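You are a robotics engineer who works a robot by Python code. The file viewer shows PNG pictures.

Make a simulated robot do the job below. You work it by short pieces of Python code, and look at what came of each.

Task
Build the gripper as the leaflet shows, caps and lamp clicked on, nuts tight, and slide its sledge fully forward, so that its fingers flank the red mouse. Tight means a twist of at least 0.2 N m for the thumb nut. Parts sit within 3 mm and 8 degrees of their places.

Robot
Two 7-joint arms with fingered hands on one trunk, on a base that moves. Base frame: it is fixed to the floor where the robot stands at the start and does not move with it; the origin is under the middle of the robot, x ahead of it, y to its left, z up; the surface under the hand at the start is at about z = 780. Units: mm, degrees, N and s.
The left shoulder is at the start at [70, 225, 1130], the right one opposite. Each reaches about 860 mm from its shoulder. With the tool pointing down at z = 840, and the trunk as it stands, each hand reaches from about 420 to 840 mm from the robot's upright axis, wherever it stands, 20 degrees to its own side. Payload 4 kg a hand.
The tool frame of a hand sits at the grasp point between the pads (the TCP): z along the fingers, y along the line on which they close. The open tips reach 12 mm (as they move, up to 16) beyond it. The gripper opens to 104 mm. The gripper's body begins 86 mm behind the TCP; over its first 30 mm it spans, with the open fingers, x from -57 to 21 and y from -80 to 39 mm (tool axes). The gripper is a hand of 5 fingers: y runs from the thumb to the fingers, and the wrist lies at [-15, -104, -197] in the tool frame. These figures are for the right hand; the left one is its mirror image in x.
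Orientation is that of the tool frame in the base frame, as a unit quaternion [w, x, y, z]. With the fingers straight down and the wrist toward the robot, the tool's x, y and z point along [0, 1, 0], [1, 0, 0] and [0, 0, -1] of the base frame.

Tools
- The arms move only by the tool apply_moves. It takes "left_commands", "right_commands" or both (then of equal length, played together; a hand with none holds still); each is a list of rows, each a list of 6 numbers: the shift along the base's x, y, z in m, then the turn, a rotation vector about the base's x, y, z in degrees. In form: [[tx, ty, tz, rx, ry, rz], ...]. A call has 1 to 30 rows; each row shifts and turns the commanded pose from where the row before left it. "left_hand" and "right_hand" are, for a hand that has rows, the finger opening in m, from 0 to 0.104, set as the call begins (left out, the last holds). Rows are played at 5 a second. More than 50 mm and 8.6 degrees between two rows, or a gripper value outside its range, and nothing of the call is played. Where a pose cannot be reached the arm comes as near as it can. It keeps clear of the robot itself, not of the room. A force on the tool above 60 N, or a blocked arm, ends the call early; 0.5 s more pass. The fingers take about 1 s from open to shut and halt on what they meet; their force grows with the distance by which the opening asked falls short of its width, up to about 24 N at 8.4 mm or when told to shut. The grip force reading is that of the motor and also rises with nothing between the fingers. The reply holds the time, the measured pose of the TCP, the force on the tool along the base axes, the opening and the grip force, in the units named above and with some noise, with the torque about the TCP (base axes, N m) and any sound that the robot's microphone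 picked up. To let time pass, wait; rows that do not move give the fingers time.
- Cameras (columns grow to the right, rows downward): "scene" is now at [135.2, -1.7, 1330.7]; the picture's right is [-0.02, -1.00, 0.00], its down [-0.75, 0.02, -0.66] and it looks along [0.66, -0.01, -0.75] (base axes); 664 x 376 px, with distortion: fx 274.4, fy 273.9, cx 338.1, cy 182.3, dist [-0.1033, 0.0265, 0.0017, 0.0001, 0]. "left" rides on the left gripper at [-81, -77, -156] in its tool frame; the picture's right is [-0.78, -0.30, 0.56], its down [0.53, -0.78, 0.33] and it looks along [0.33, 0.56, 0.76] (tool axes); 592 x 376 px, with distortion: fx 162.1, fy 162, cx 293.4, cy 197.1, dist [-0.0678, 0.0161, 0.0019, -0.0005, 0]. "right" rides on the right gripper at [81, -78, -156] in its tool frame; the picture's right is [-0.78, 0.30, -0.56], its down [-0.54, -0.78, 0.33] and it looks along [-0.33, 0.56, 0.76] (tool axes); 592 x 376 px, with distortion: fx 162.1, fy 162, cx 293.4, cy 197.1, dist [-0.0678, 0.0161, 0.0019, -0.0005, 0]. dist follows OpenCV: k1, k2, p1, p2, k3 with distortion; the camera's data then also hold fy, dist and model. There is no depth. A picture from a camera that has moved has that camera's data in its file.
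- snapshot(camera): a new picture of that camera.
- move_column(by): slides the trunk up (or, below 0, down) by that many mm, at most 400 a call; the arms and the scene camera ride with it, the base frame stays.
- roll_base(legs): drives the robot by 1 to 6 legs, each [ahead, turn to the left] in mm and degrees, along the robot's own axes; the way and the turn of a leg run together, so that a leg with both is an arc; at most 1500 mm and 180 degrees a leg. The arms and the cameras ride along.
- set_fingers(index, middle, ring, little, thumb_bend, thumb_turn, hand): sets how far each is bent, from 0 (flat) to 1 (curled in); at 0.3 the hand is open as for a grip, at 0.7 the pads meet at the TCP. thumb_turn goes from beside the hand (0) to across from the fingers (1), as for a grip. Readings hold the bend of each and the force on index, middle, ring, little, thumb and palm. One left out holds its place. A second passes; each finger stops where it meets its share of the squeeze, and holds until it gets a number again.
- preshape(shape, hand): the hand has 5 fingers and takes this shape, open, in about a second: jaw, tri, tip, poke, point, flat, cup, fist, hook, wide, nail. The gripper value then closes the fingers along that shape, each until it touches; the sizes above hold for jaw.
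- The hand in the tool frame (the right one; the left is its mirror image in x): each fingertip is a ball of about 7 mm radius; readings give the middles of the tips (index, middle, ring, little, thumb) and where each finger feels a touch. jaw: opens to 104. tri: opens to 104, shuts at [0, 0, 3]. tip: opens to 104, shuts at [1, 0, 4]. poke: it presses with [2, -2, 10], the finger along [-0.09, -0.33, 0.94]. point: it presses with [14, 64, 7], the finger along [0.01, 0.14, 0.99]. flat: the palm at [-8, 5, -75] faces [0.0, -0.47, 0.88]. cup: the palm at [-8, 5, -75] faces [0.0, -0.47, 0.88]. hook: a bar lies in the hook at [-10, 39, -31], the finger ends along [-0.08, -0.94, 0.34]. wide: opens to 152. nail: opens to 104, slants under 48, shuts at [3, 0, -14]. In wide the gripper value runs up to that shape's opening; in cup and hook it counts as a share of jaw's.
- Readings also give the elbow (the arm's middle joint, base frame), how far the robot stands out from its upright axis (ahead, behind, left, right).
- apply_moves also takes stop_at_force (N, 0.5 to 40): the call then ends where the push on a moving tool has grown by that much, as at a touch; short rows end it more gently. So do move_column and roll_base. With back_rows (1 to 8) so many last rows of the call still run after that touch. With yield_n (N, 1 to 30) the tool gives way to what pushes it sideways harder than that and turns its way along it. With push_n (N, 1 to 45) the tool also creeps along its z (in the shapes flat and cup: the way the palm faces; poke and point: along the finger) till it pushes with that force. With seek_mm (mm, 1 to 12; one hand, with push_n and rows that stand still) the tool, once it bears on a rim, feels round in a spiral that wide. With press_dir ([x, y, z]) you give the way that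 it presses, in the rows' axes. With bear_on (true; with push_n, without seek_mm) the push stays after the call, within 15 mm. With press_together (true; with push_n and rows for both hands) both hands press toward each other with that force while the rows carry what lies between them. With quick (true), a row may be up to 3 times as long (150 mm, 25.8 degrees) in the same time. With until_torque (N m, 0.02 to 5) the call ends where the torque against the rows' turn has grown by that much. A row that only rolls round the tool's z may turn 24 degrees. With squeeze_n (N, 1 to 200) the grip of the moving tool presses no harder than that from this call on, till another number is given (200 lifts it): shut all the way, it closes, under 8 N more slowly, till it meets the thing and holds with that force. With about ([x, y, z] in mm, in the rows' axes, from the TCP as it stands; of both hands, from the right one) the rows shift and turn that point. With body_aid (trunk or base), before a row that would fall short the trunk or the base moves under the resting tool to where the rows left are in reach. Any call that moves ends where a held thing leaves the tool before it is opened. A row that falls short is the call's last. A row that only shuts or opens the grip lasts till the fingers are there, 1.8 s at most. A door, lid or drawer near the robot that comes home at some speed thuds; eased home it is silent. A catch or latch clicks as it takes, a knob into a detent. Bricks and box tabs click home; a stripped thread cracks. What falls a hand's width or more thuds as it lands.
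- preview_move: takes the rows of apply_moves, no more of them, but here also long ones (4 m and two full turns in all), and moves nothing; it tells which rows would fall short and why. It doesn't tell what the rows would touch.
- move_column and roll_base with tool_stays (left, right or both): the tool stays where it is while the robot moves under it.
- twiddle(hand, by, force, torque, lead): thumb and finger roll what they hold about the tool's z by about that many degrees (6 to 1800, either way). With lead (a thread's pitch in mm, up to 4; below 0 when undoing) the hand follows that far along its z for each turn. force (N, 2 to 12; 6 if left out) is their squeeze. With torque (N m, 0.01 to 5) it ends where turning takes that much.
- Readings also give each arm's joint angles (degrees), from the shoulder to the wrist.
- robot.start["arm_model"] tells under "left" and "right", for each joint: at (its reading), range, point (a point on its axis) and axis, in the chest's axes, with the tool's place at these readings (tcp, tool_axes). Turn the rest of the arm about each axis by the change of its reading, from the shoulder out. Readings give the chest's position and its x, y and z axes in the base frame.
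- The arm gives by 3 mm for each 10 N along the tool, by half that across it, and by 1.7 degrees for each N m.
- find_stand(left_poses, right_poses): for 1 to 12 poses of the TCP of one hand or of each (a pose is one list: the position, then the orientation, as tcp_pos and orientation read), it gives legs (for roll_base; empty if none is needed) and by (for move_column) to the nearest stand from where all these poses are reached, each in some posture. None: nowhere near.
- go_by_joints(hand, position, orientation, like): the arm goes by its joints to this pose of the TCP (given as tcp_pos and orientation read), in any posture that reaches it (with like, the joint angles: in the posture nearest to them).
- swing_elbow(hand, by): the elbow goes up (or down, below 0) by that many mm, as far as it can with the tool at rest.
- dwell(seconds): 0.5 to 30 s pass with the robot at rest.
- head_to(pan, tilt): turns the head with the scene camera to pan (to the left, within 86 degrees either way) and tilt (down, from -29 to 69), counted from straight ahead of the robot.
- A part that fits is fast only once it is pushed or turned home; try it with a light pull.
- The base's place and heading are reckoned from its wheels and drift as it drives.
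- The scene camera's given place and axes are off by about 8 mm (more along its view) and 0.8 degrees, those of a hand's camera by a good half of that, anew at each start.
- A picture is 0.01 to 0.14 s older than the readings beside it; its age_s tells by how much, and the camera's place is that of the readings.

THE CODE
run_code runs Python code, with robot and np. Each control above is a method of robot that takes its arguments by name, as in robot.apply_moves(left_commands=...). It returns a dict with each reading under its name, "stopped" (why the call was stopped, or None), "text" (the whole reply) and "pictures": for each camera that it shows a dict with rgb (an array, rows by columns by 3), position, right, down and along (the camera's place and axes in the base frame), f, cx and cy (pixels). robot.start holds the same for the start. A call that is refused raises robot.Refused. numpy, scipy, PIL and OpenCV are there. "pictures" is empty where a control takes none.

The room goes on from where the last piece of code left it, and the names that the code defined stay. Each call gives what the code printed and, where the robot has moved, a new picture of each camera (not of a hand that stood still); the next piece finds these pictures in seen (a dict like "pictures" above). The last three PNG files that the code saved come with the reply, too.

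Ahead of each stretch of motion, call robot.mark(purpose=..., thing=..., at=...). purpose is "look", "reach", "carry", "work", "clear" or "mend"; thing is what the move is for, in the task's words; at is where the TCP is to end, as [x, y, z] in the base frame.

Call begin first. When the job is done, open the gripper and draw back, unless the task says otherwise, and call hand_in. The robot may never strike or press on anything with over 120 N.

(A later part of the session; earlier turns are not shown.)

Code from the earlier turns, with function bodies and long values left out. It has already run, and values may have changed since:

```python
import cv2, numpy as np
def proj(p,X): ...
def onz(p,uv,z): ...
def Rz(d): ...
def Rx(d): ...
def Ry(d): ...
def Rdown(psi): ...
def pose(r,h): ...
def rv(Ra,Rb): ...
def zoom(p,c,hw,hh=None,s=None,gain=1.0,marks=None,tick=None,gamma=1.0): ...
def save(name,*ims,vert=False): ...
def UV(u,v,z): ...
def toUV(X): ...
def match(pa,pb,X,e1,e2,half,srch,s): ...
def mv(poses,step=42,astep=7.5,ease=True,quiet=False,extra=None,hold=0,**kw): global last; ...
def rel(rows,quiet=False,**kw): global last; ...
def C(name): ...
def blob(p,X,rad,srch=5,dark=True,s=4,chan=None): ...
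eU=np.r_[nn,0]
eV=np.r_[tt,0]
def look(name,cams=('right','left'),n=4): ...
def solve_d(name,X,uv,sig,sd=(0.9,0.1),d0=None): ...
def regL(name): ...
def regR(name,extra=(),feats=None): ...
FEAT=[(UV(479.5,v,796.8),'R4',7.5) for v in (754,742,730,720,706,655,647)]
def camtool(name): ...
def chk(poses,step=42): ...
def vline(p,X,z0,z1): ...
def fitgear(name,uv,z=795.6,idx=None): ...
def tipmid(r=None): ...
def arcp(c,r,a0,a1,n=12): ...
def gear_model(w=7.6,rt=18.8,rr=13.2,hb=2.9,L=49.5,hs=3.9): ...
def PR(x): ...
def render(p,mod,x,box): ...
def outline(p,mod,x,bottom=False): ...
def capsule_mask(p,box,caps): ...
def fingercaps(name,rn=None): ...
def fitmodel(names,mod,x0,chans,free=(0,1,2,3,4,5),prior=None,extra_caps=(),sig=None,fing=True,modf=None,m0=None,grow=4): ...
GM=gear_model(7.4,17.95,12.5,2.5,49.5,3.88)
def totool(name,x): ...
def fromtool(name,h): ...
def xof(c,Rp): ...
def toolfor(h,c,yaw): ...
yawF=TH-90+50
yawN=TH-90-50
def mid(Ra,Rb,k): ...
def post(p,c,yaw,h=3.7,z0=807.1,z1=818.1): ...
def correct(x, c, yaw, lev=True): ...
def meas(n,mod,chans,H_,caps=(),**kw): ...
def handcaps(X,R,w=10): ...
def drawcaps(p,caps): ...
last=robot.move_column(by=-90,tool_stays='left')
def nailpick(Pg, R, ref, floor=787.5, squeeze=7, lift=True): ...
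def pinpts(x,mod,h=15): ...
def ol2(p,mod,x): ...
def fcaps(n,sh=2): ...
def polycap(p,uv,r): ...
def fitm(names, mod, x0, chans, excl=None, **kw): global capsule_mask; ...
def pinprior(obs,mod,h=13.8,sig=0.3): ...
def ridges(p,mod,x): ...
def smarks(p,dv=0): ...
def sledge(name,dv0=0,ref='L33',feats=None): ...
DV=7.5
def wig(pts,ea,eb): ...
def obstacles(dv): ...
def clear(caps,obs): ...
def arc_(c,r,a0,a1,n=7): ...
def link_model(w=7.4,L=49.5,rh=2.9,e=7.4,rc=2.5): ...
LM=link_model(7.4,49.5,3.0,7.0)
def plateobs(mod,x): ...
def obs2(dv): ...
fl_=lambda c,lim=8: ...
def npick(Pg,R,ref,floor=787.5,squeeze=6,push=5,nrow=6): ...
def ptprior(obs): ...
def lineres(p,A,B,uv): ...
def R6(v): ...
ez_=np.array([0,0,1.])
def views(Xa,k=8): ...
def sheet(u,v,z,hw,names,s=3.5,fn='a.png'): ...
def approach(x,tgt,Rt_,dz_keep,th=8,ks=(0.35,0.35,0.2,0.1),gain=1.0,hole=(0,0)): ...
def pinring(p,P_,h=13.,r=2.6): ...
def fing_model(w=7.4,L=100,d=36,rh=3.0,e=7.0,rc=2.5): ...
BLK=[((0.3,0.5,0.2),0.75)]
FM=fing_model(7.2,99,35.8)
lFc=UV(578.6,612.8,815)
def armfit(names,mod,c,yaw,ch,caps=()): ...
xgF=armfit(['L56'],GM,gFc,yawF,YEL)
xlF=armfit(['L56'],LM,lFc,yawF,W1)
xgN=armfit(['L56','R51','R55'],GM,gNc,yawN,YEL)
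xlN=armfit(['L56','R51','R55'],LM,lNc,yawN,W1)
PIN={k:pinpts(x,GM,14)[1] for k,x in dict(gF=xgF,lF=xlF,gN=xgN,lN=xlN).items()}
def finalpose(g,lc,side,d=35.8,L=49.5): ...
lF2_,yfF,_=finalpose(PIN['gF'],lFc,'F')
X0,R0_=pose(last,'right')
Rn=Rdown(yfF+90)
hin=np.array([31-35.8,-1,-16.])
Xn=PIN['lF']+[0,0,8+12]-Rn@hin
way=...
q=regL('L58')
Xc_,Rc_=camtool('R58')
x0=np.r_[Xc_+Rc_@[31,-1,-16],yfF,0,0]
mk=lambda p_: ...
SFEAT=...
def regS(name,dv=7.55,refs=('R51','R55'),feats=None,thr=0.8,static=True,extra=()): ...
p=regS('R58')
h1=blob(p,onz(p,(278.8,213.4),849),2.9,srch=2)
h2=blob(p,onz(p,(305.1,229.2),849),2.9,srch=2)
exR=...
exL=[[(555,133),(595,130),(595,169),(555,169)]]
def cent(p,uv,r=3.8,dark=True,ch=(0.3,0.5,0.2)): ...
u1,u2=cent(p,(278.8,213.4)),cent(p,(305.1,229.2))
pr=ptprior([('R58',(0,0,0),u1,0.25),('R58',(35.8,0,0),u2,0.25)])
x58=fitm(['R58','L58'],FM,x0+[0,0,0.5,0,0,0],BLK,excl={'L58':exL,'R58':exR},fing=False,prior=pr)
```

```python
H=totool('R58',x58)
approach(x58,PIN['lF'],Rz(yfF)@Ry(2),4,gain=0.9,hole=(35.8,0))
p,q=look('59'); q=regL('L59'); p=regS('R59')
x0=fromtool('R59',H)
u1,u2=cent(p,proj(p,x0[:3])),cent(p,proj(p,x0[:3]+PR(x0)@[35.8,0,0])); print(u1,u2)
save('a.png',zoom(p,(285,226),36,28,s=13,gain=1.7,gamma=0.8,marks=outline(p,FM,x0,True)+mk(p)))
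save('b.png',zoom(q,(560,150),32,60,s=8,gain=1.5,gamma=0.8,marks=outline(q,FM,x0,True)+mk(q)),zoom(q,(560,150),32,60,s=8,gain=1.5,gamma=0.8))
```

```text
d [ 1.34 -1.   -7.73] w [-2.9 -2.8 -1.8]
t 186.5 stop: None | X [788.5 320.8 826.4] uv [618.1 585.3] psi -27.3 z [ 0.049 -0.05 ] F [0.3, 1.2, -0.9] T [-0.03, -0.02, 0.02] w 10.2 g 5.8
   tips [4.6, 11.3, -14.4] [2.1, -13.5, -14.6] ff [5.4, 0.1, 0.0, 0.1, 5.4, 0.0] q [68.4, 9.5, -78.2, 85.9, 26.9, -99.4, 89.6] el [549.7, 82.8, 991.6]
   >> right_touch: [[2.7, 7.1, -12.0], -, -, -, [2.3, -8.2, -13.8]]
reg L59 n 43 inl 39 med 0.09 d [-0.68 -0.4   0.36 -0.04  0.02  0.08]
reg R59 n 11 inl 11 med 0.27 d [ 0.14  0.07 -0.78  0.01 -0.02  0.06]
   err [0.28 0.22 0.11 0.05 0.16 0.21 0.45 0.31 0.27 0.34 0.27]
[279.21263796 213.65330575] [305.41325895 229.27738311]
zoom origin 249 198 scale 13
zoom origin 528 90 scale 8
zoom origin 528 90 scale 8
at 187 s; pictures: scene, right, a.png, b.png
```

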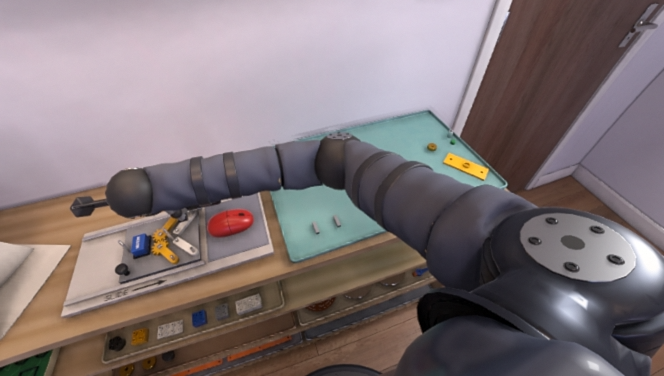

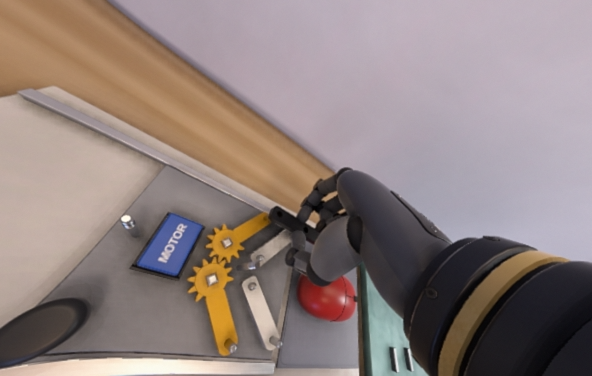

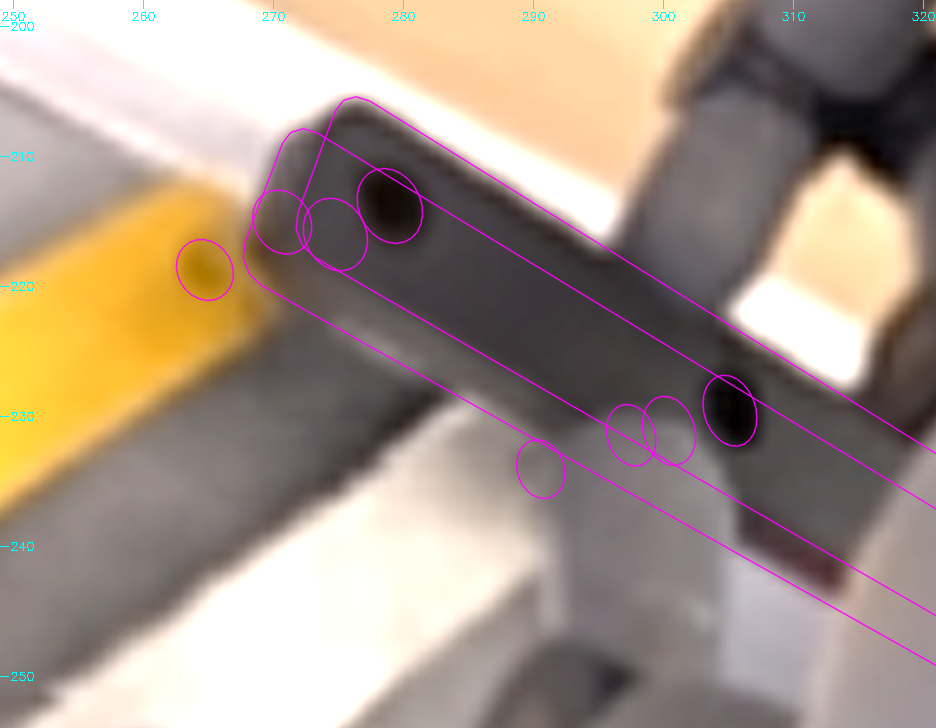

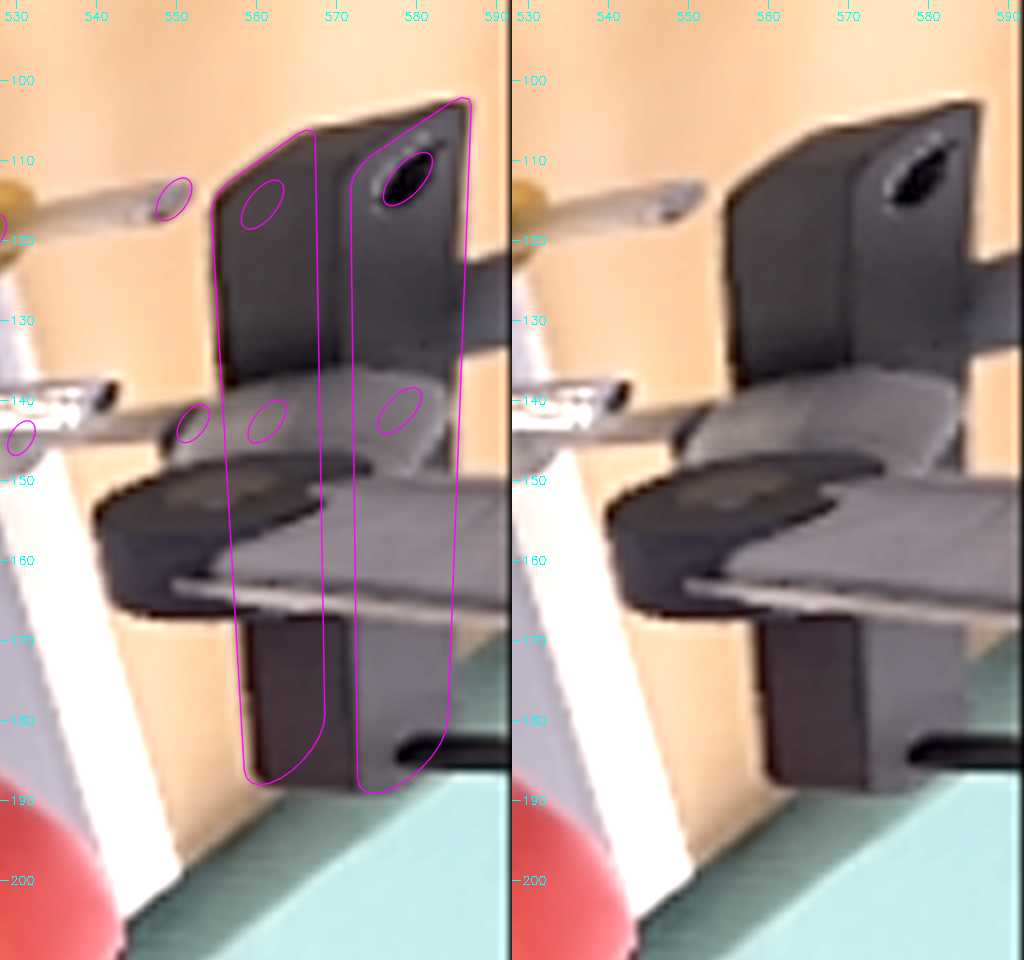

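```python
exL=[[(538,136),(595,135),(595,168),(538,168)],[(585,120),(595,120),(595,136),(585,136)],[(577,181),(595,181),(595,187),(577,187)]]
pr=ptprior([('R59',(0,0,0),u1,0.25),('R59',(35.8,0,0),u2,0.25),('L59',(0,0,0),(578.9,112.4),0.4),('L59',(99,0,0),(578.8,184.2),0.6)])
x59=fitm(['R59','L59'],FM,x0,BLK,excl={'L59':exL,'R59':exR},fing=False,prior=pr)
def offs(x,side):
    for k,s in (('g',0),('l',35.8)):
        d=x[:3]+PR(x)@[s,0,-8]-PIN[k+side]; print(k,'hole-pin u,v,z',np.round([d@eU,d@eV,d[2]],2))
offs(x59,'F'); offs(x0,'F')
```

```text
fit ['R59', 'L59'] uv [618.19 616.84 843.44] yaw,rx,ry [-114.4    1.6   -0.9] se [0.13 0.17 0.11 0.28 0.24 0.4 ] m [] cost 676.0
g hole-pin u,v,z [-2.69 -2.13  6.44]
l hole-pin u,v,z [-0.59 -0.34  5.29]
g hole-pin u,v,z [-2.44 -2.02  6.54]
l hole-pin u,v,z [-0.83 -0.19  5.42]
at 187 s; pictures: none, as the robot has not moved
```

```python
H=totool('R59',x59)
X0,_=pose(last,'right'); ab=[float(v) for v in x59[:3]+PR(x59)@[35.8,0,-8]-X0]
c=0.65*eU+0.3*eV
rel([list(c*0.6-1.5*ez_)+[0,0,-0.4],list(c*0.4-1.5*ez_)+[0,0,-0.3]]+[R6(-1.5*ez_)]*4,stop_at_force=2.5,about=ab)
p,q=look('60'); q=regL('L60'); p=regS('R60')
x0=fromtool('R60',H); offs(x0,'F')
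u1,u2=cent(p,proj(p,x0[:3])),cent(p,proj(p,x0[:3]+PR(x0)@[35.8,0,0])); print(u1,u2)
save('a.png',zoom(p,(285,226),36,28,s=13,gain=1.7,gamma=0.8,marks=outline(p,FM,x0,True)+mk(p)))
save('b.png',zoom(q,(552,150),32,60,s=8,gain=1.5,gamma=0.8,marks=outline(q,FM,x0,True)+mk(q)),zoom(q,(552,150),32,60,s=8,gain=1.5,gamma=0.8))
```

```text
t 188.0 stop: None | X [790.4 321.5 816.8] uv [619.6 586.7] psi -27.8 z [ 0.05  -0.052] F [0.4, -0.3, -0.3] T [-0.03, 0.0, 0.0] w 10.2 g 5.8
   tips [4.6, 11.3, -14.4] [3.3, -13.8, -14.6] ff [6.0, 0.1, 0.0, 0.1, 5.5, 0.0] q [67.6, 9.2, -78.5, 85.0, 26.2, -98.7, 90.2] el [546.9, 86.1, 983.0]
   >> right_touch: [[3.4, 5.2, -12.3], -, -, -, [3.4, -9.2, -14.2]]
reg L60 n 42 inl 39 med 0.09 d [-0.71 -0.33  0.41 -0.04  0.02  0.08]
reg R60 n 11 inl 9 med 0.21 d [ 1.05 -1.05  0.33 -0.04 -0.03  0.03]
   err [0.32 0.18 0.14 0.04 0.13 0.15 0.51 0.21 0.63 0.37 0.24]
g hole-pin u,v,z [-1.62 -2.01 -2.26]
l hole-pin u,v,z [ 0.12 -0.19 -3.38]
[280.74570867 212.46647748] [305.0971196 229.654881 ]
zoom origin 249 198 scale 13
zoom origin 520 90 scale 8
zoom origin 520 90 scale 8
at 188 s; pictures: scene, right, a.png, b.png
```

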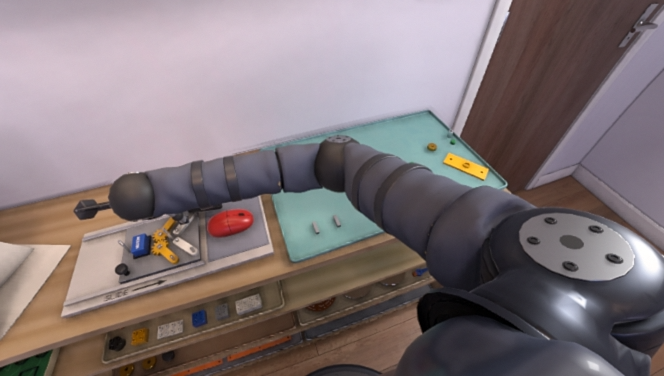

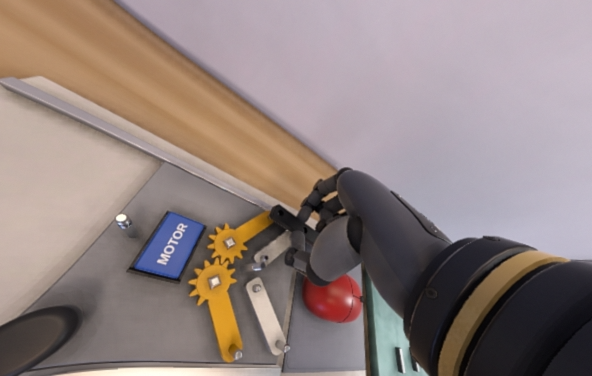

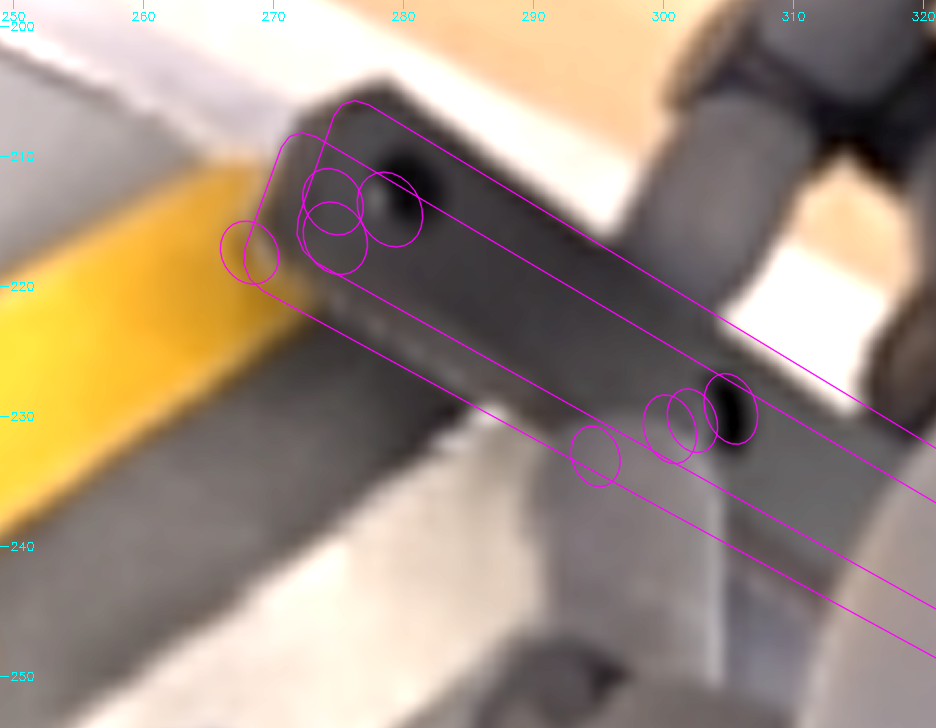

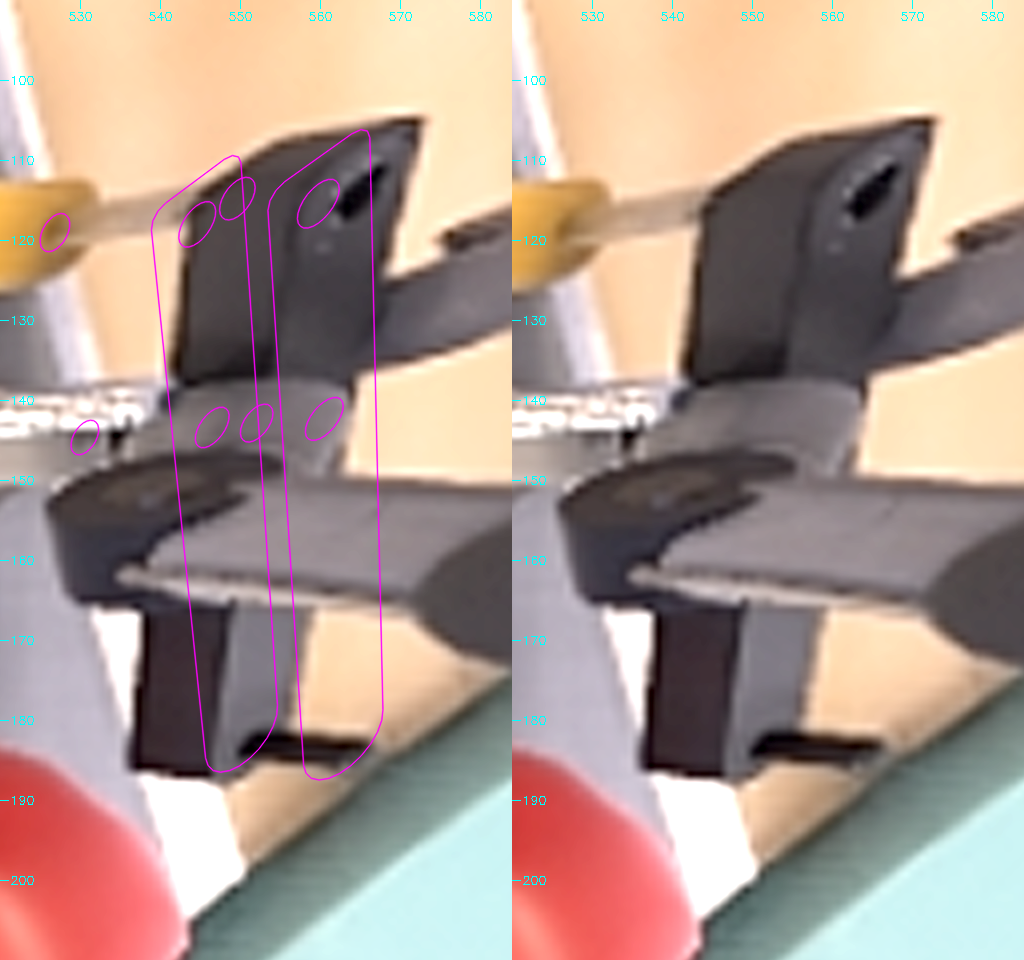

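```python
exL=[[(524,137),(595,135),(595,167),(524,167)],[(568,116),(595,116),(595,136),(568,136)],[(549,180),(575,180),(575,188),(549,188)],[(525,113),(543,113),(543,122),(525,122)]]
exR2=[[(290,233),(294,229),(299,228),(304,232),(306,240),(306,270),(284,270)],[(309,262),(313,241),(319,233),(314,229),(311,226),(304,222),(298,218),(295,215),(296,205),(345,205),(345,262)],[(262,211),(270,211),(270,222),(262,222)]]
pr=ptprior([('R60',(0,0,0),u1-[0.3,0],0.4),('R60',(35.8,0,0),u2,0.3),('L60',(0,0,0),(565,114.0),0.4),('L60',(99,0,0),(551.2,183.2),0.6)])
xi=x0.copy(); xi[2]+=2.5; xi[4:]=rv(np.eye(3),Rz(yfF)@Ry(6)@Rz(-yfF))[:2]
x60=fitm(['R60','L60'],FM,xi,BLK,excl={'L60':exL,'R60':exR2},fing=False,prior=pr); offs(x60,'F')
save('a.png',zoom(p,(285,226),36,28,s=13,gain=1.7,gamma=0.8,marks=outline(p,FM,x60,True)+mk(p)))
save('b.png',zoom(q,(552,150),32,60,s=8,gain=1.5,gamma=0.8,marks=outline(q,FM,x60,True)+mk(q)))
```

```text
fit ['R60', 'L60'] uv [620.1  616.74 836.51] yaw,rx,ry [-117.4    4.4   -5. ] se [0.18 0.23 0.14 0.26 0.28 0.43] m [] cost 640.3
g hole-pin u,v,z [-0.38 -1.66 -0.44]
l hole-pin u,v,z [-0.05  0.47 -4.31]
zoom origin 249 198 scale 13
zoom origin 520 90 scale 8
at 188 s; pictures: a.png, b.png
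```

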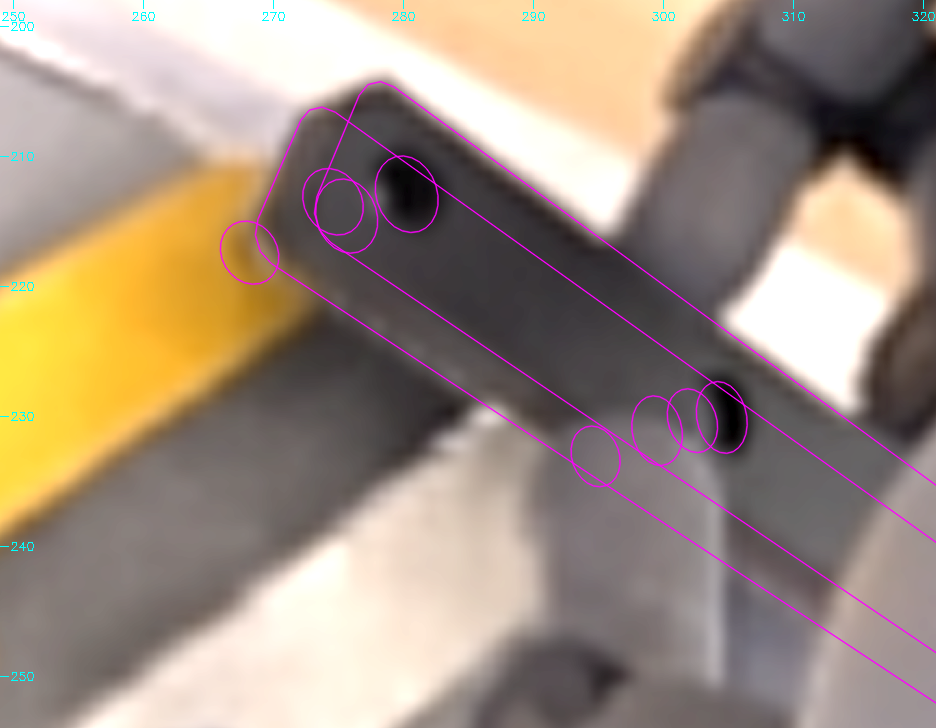

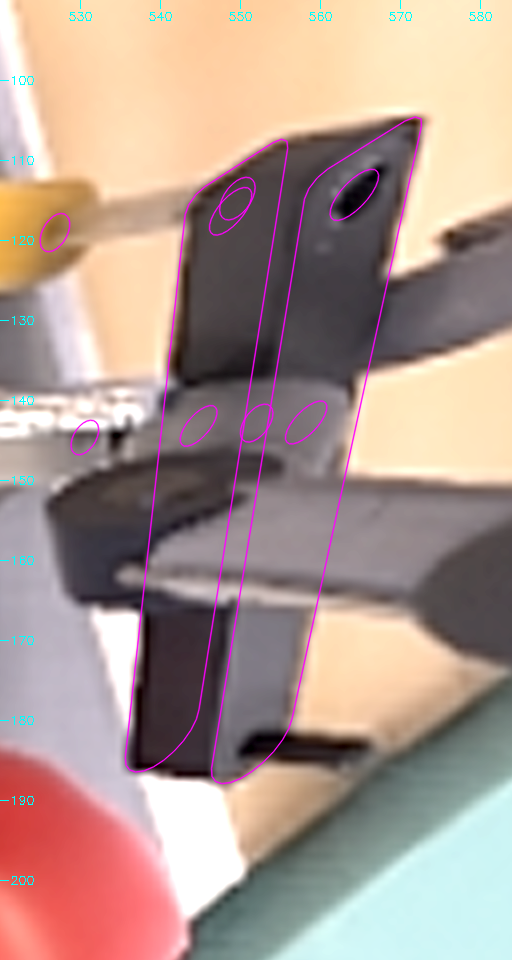

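```python
robot.mark(purpose='work',thing='black finger',at=[float(v) for v in pose(last,'right')[0]+[1,2,-10]])
X0,R0_=pose(last,'right'); ab=[float(v) for v in R0_@[3,-1,-12]]
c=1.1*eU+2.0*eV; w=Rz(yfF)@np.array([0,-3.5,0])+[0,0,1.2]
rel([list(c*k+[0,0,-0.6*k])+list(w*k) for k in (0.3,0.3,0.25,0.15)]+[R6(-1*ez_)]*2+[R6(-2*ez_)]*5,stop_at_force=3,about=ab)
p,q=look('61'); q=regL('L61'); p=regS('R61'); print(sledge('L61',DV))
xsf=np.r_[PIN['gF'][:2],823,yfF,0,0]
save('a.png',zoom(p,(285,226),36,28,s=13,gain=1.7,gamma=0.8,marks=outline(p,FM,xsf)+mk(p)))
save('b.png',zoom(q,(542,150),32,60,s=8,gain=1.5,gamma=0.8,marks=outline(q,FM,xsf,True)+mk(q)),zoom(q,(542,150),32,60,s=8,gain=1.5,gamma=0.8))
```

```text
t 190.2 stop: stopped in row 8 (right hand): the force on the tool changed by as much as was asked; the commanded pose now lies on the row's line, as far along as the tool got | X [793.7 321.  815.7] uv [622.9 587.4] psi -26.5 z [ 0.027 -0.101] F [-0.1, -0.4, 1.8] T [0.01, 0.0, 0.02] w 10.3 g 5.7
   tips [4.6, 11.3, -14.4] [3.3, -13.8, -14.6] ff [6.5, 0.0, 0.1, 0.1, 5.8, 0.1] q [68.4, 7.6, -79.4, 82.4, 26.5, -99.4, 87.4] el [551.0, 94.0, 991.5]
   >> right_touch: [[3.4, 6.7, -12.2], -, -, -, [3.1, -9.3, -14.7]]
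   >> stopped in row 8 (right hand): the force on the tool changed by as much as was asked; the commanded pose now lies on the row's line, as far along as the tool got
reg L61 n 41 inl 39 med 0.10 d [-0.5  -0.49  0.27 -0.05  0.05  0.06]
reg R61 n 11 inl 9 med 0.18 d [ 0.15  0.01  0.04  0.   -0.    0.01]
   err [0.28 0.14 0.17 0.01 0.14 0.18 0.64 0.39 0.52 0.38 0.11]
   text score 0.99 du -0.29 dv 7.78
   knob score 0.90 du -0.13 dv 6.95
   frame score 0.92 du 0.02 dv 7.77
   gear score 0.84 du -0.49 dv 7.66
   knobfoot score 0.98 du 0.26 dv 7.38
[-0.05376098  7.57588999]
zoom origin 249 198 scale 13
zoom origin 510 90 scale 8
zoom origin 510 90 scale 8
at 190 s; pictures: scene, right, a.png, b.png
```

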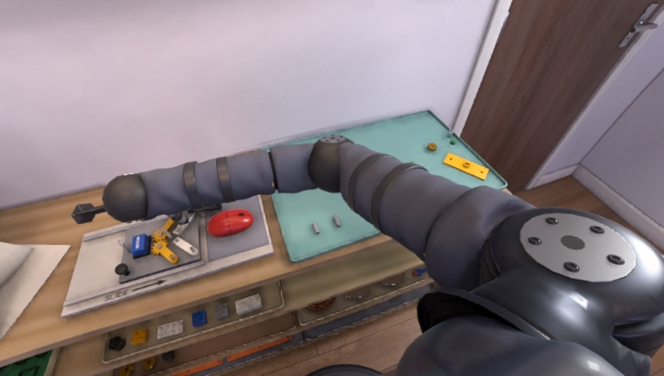

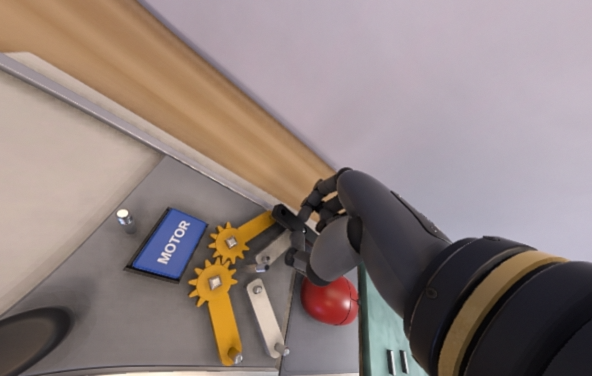

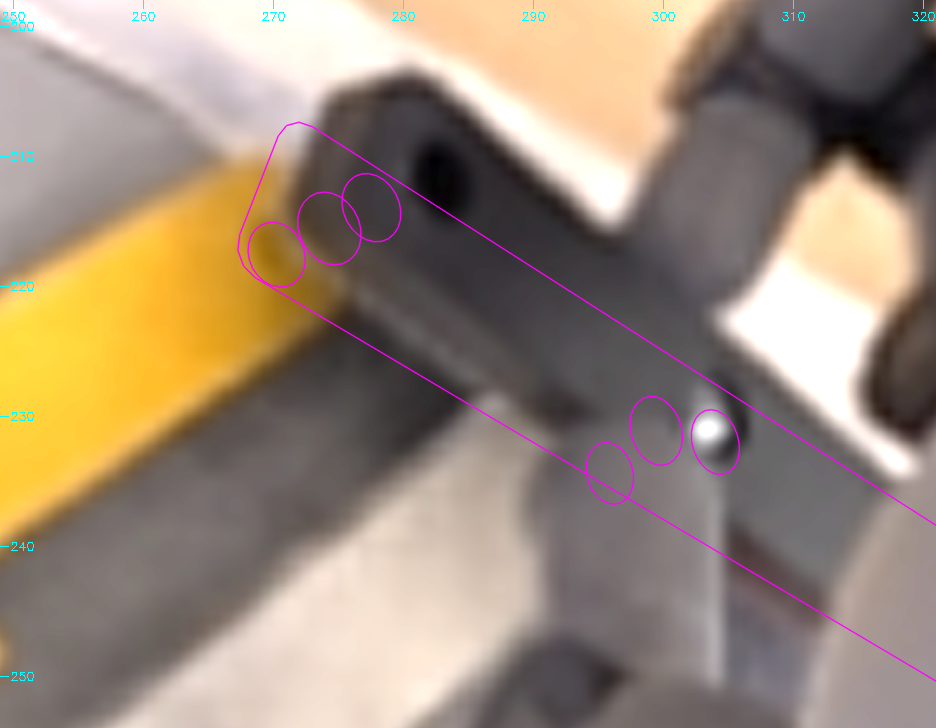

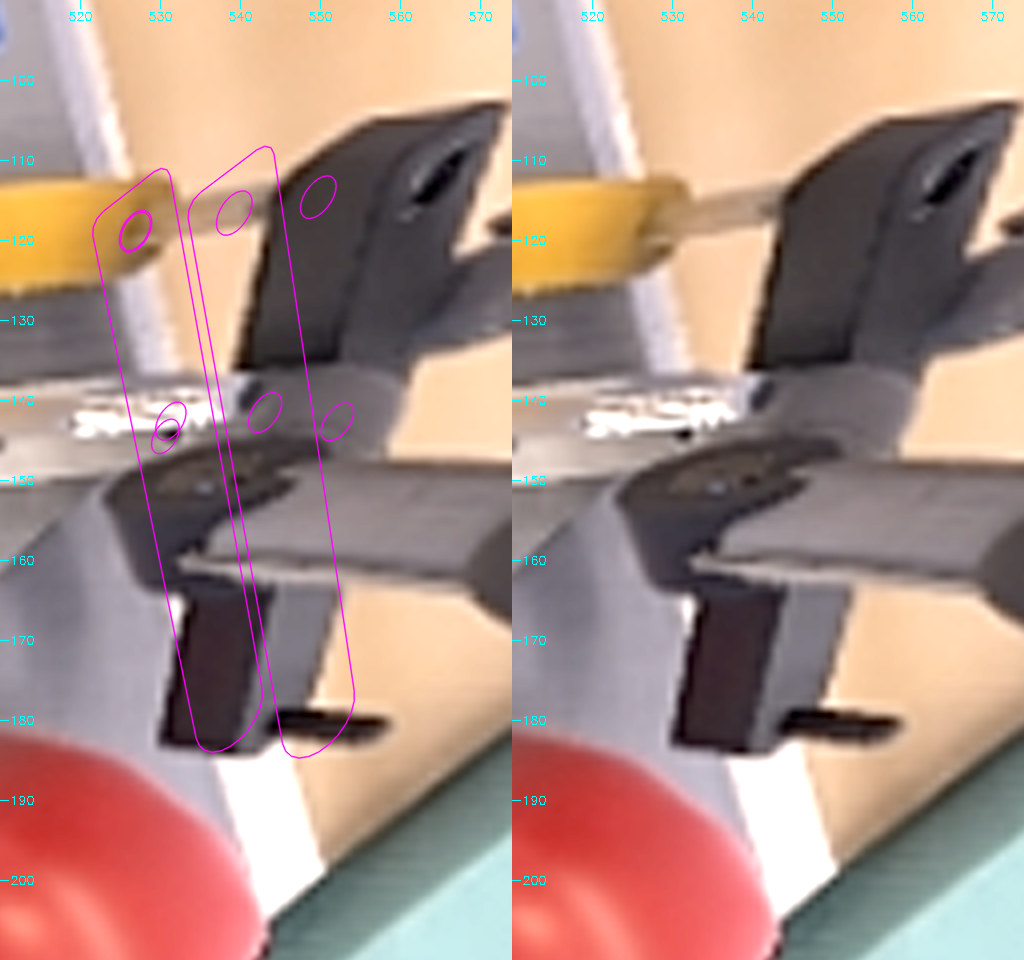

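```python
exL=[[(520,135),(595,133),(595,165),(520,165)],[(565,118),(595,116),(595,136),(562,136)],[(543,177),(575,177),(575,185),(543,185)],[(525,113),(543,113),(542,122),(525,122)]]
u1=cent(p,(282.8,211.8)); print(u1)
pr=ptprior([('R61',(0,0,0),u1,0.4),('R61',(35.8,0,0),(304.5,230.2),0.5),('L61',(0,0,0),(565.2,111.9),0.4),('L61',(99,0,0),(545,180.3),0.6)])
xi=x60.copy(); xi[:3]+=1*eU+2*eV; xi[4:]=rv(np.eye(3),Rz(yfF)@Ry(10)@Rx(-3)@Rz(-yfF))[:2]
x61=fitm(['R61','L61'],FM,xi,BLK,excl={'L61':exL,'R61':exR2},fing=False,prior=pr); offs(x61,'F')
print('pitch, roll',np.degrees(np.arcsin(-PR(x61)[2,0])),np.degrees(np.arcsin(PR(x61)[2,1])))
save('a.png',zoom(p,(285,226),36,28,s=13,gain=1.7,gamma=0.8,marks=outline(p,FM,x61,True)+mk(p)))
save('b.png',zoom(q,(548,140),32,50,s=9,gain=1.5,gamma=0.8,marks=outline(q,FM,x61,True)+mk(q)))
```

```text
[283.05387827 211.88565747]
fit ['R61', 'L61'] uv [621.19 617.99 836.06] yaw,rx,ry [-116.4    6.9   -7. ] se [0.17 0.17 0.12 0.31 0.31 0.48] m [] cost 487.7
g hole-pin u,v,z [ 0.84 -0.   -0.82]
l hole-pin u,v,z [ 1.84  2.32 -6.57]
pitch, roll 9.239495147193853 3.185872389560897
zoom origin 249 198 scale 13
zoom origin 516 90 scale 9
at 190 s; pictures: a.png, b.png
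```

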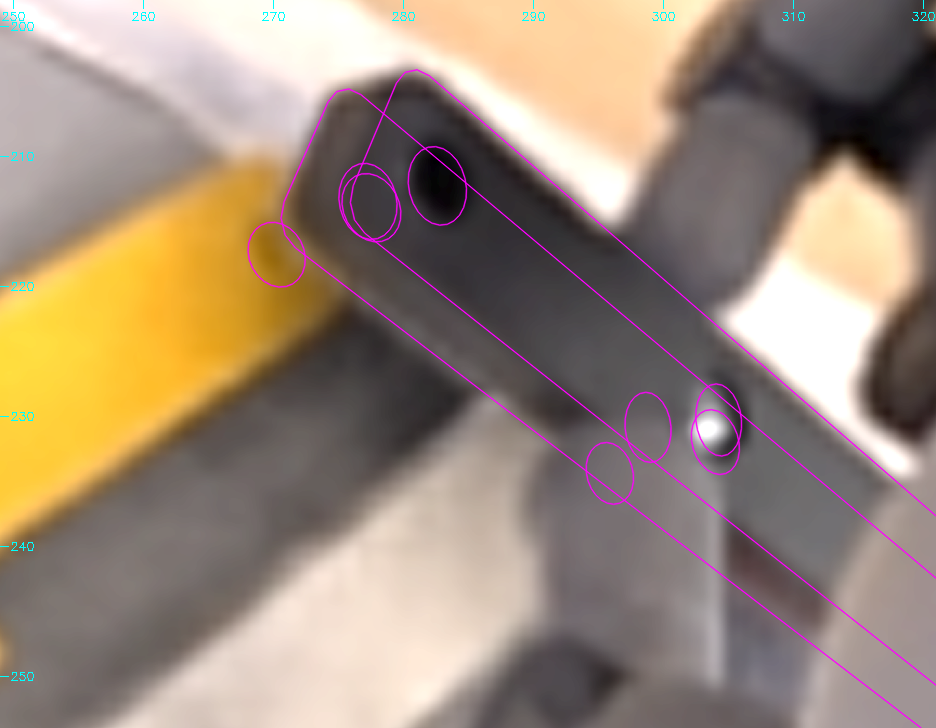

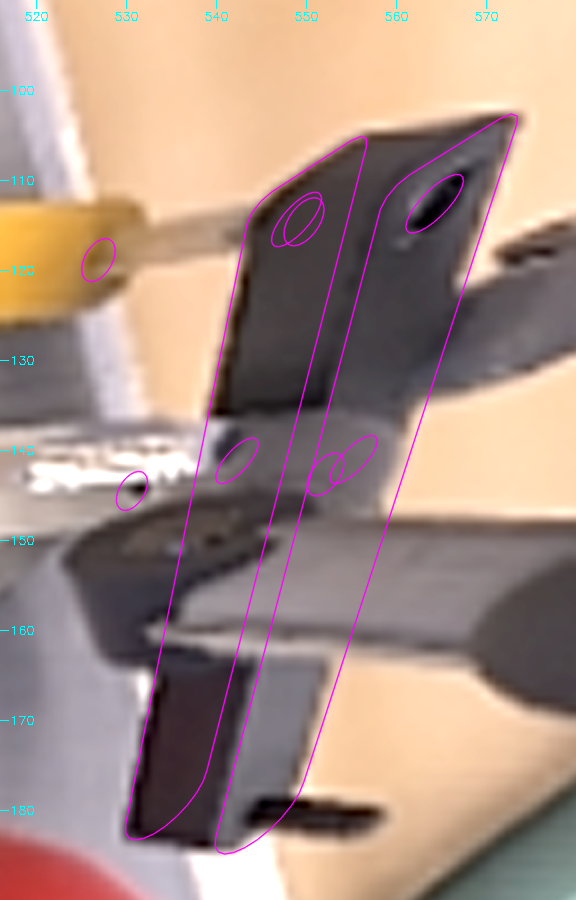

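```python
X0,R0_=pose(last,'right'); ab=[float(v) for v in x61[:3]+PR(x61)@[35.8,0,-4]-X0]
seq=[(0,0,0),(-0.2,0,0.8),(-0.4,0,1.6),(-0.6,0,2.2),(-0.6,0.3,2.2),(-0.4,0.5,1.6),(-0.4,0.2,1.2),(-0.4,0,1.2),(-0.4,0,1.2)]
sq=np.diff(np.array(seq,float),axis=0)
rel([list(d[0]*eU+d[1]*eV)+[0,0,d[2]] for d in sq],push_n=3.5,press_dir=[0,0,-1],about=ab)
p,q=look('62'); q=regL('L62'); p=regS('R62'); print(sledge('L62',DV))
save('a.png',zoom(p,(285,226),36,28,s=13,gain=1.7,gamma=0.8,marks=outline(p,FM,xsf)+mk(p)))
save('b.png',zoom(q,(542,150),32,60,s=8,gain=1.5,gamma=0.8,marks=outline(q,FM,xsf,True)+mk(q)),zoom(q,(542,150),32,60,s=8,gain=1.5,gamma=0.8))
```

```text
t 191.9 stop: None | X [792.5 321.  814.8] uv [621.8 586.9] psi -25.2 z [ 0.03  -0.099] F [1.5, -3.4, 4.3] T [0.06, -0.03, -0.01] w 10.1 g 6.4
   tips [3.3, 11.0, -13.9] [3.3, -13.8, -14.6] ff [8.0, 0.0, 0.0, 0.1, 5.4, 0.1] q [68.2, 8.1, -79.4, 82.9, 26.3, -98.4, 86.6] el [549.6, 91.6, 990.7]
   >> right_touch: [[3.4, 6.0, -12.2], -, -, -, [3.0, -7.4, -14.0]]
reg L62 n 42 inl 39 med 0.09 d [-0.4  -0.42  0.22 -0.05  0.05  0.06]
reg R62 n 11 inl 9 med 0.20 d [ 1.69 -0.95  0.35 -0.04 -0.06  0.07]
   err [0.26 0.18 0.21 0.08 0.1  0.15 0.76 0.2  0.53 0.43 0.06]
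   text score 0.99 du -0.31 dv 7.82
   knob score 0.91 du -0.11 dv 7.00
   frame score 0.92 du -0.04 dv 7.94
   gear score 0.86 du -0.41 dv 7.64
   knobfoot score 0.98 du 0.38 dv 7.41
[-0.07457838  7.61490512]
zoom origin 249 198 scale 13
zoom origin 510 90 scale 8
zoom origin 510 90 scale 8
at 192 s; pictures: scene, a.png, b.png
```

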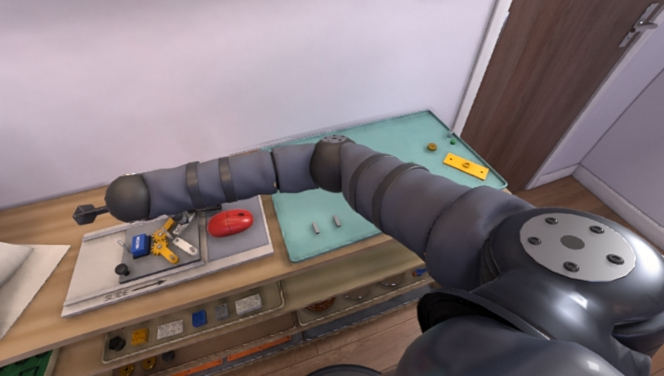

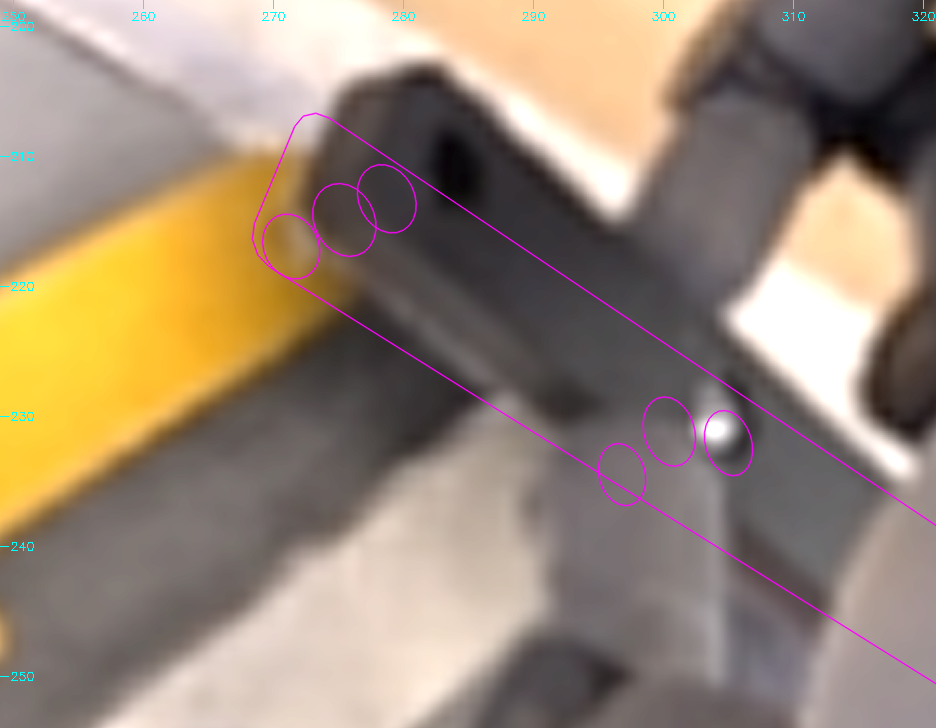

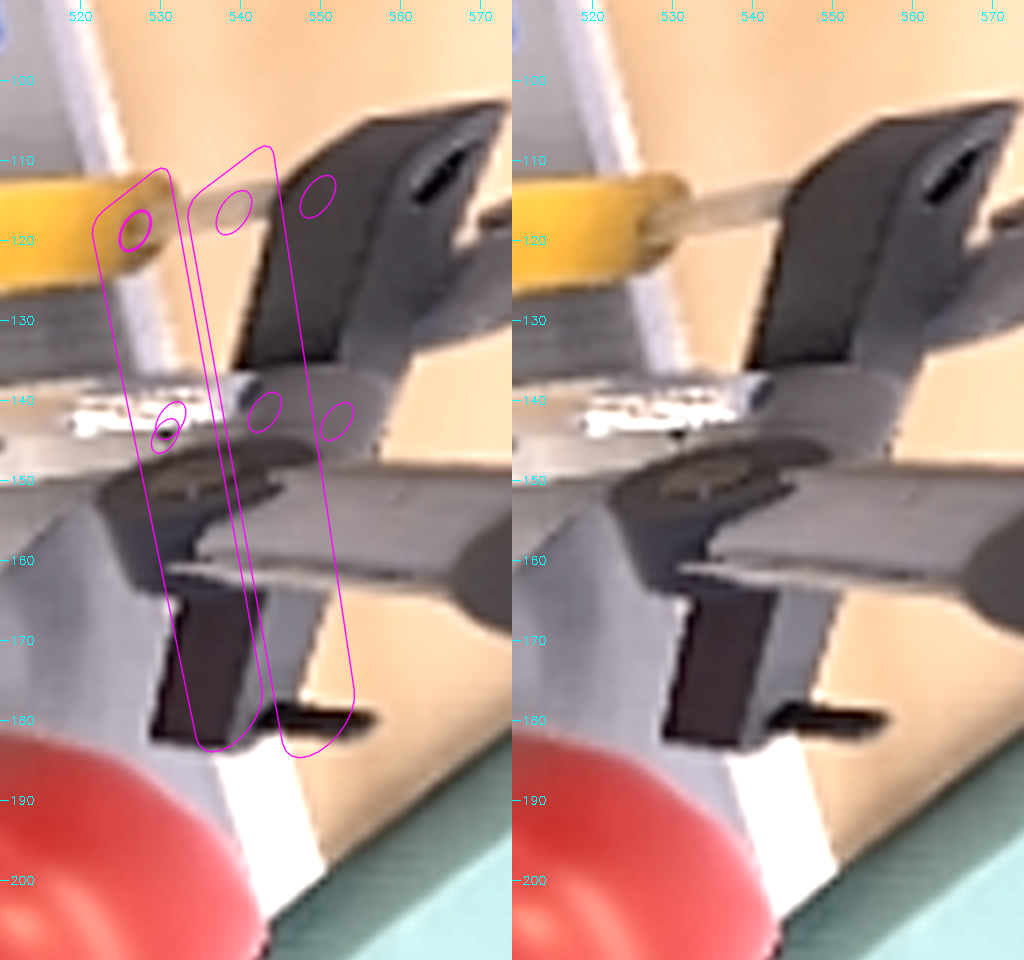

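```python
X0,R0_=pose(last,'right'); ab=[float(v) for v in x61[:3]+PR(x61)@[35.8,0,-4]-X0]
tF=Rz(yawF+4)[:,1]; aF=Rz(yawF+4)[:,0]
seq=[(0,0,0),(-0.5,0.3,0),(-1.0,0.6,0.5),(-1.5,0.6,1.2),(-2.0,0.6,0.4),(-2.4,0.6,-0.8),(-2.6,0.6,-1.6),(-2.6,0.6,-0.6),(-2.4,0.6,0),(-2.4,0.6,0)]
sq=np.diff(np.array(seq,float),axis=0)
rel([list(d[0]*tF+d[1]*aF)+[0,0,d[2]] for d in sq],push_n=3.5,press_dir=[0,0,-1],about=ab)
p,q=look('63'); q=regL('L63'); p=regS('R63'); print(sledge('L63',DV))
save('a.png',zoom(p,(285,226),36,28,s=13,gain=1.7,gamma=0.8,marks=outline(p,FM,xsf)+mk(p)))
save('b.png',zoom(q,(542,150),32,60,s=8,gain=1.5,gamma=0.8,marks=outline(q,FM,xsf,True)+mk(q)),zoom(q,(542,150),32,60,s=8,gain=1.5,gamma=0.8))
```

```text
t 194.0 stop: None | X [789.6 319.6 810.1] uv [619.6 584.6] psi -25.0 z [ 0.022 -0.102] F [0.2, -1.2, 0.1] T [0.04, -0.01, 0.01] w 10.0 g 5.5
   tips [3.3, 11.0, -13.9] [3.3, -13.8, -14.6] ff [5.9, 0.0, 0.1, 0.0, 5.4, 0.0] q [67.6, 8.4, -79.4, 83.2, 26.1, -98.3, 86.5] el [547.7, 90.0, 987.1]
   >> right_touch: [[3.3, 6.2, -12.8], -, -, -, [3.0, -8.4, -15.2]]
reg L63 n 42 inl 37 med 0.11 d [-0.63 -0.42  0.36 -0.04  0.03  0.08]
reg R63 n 11 inl 10 med 0.24 d [-0.45 -0.92  0.33 -0.03  0.01  0.  ]
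   err [0.28 0.14 0.24 0.06 0.13 0.18 0.64 0.36 0.47 0.44 0.06]
   text score 0.99 du -0.12 dv 7.82
   knob score 0.90 du -0.03 dv 7.01
   frame score 0.92 du 0.06 dv 7.87
   gear score 0.83 du -0.53 dv 7.68
   knobfoot score 0.98 du 0.26 dv 7.48
[0.01404381 7.64906708]
zoom origin 249 198 scale 13
zoom origin 510 90 scale 8
zoom origin 510 90 scale 8
at 194 s; pictures: scene, right, a.png, b.png
```

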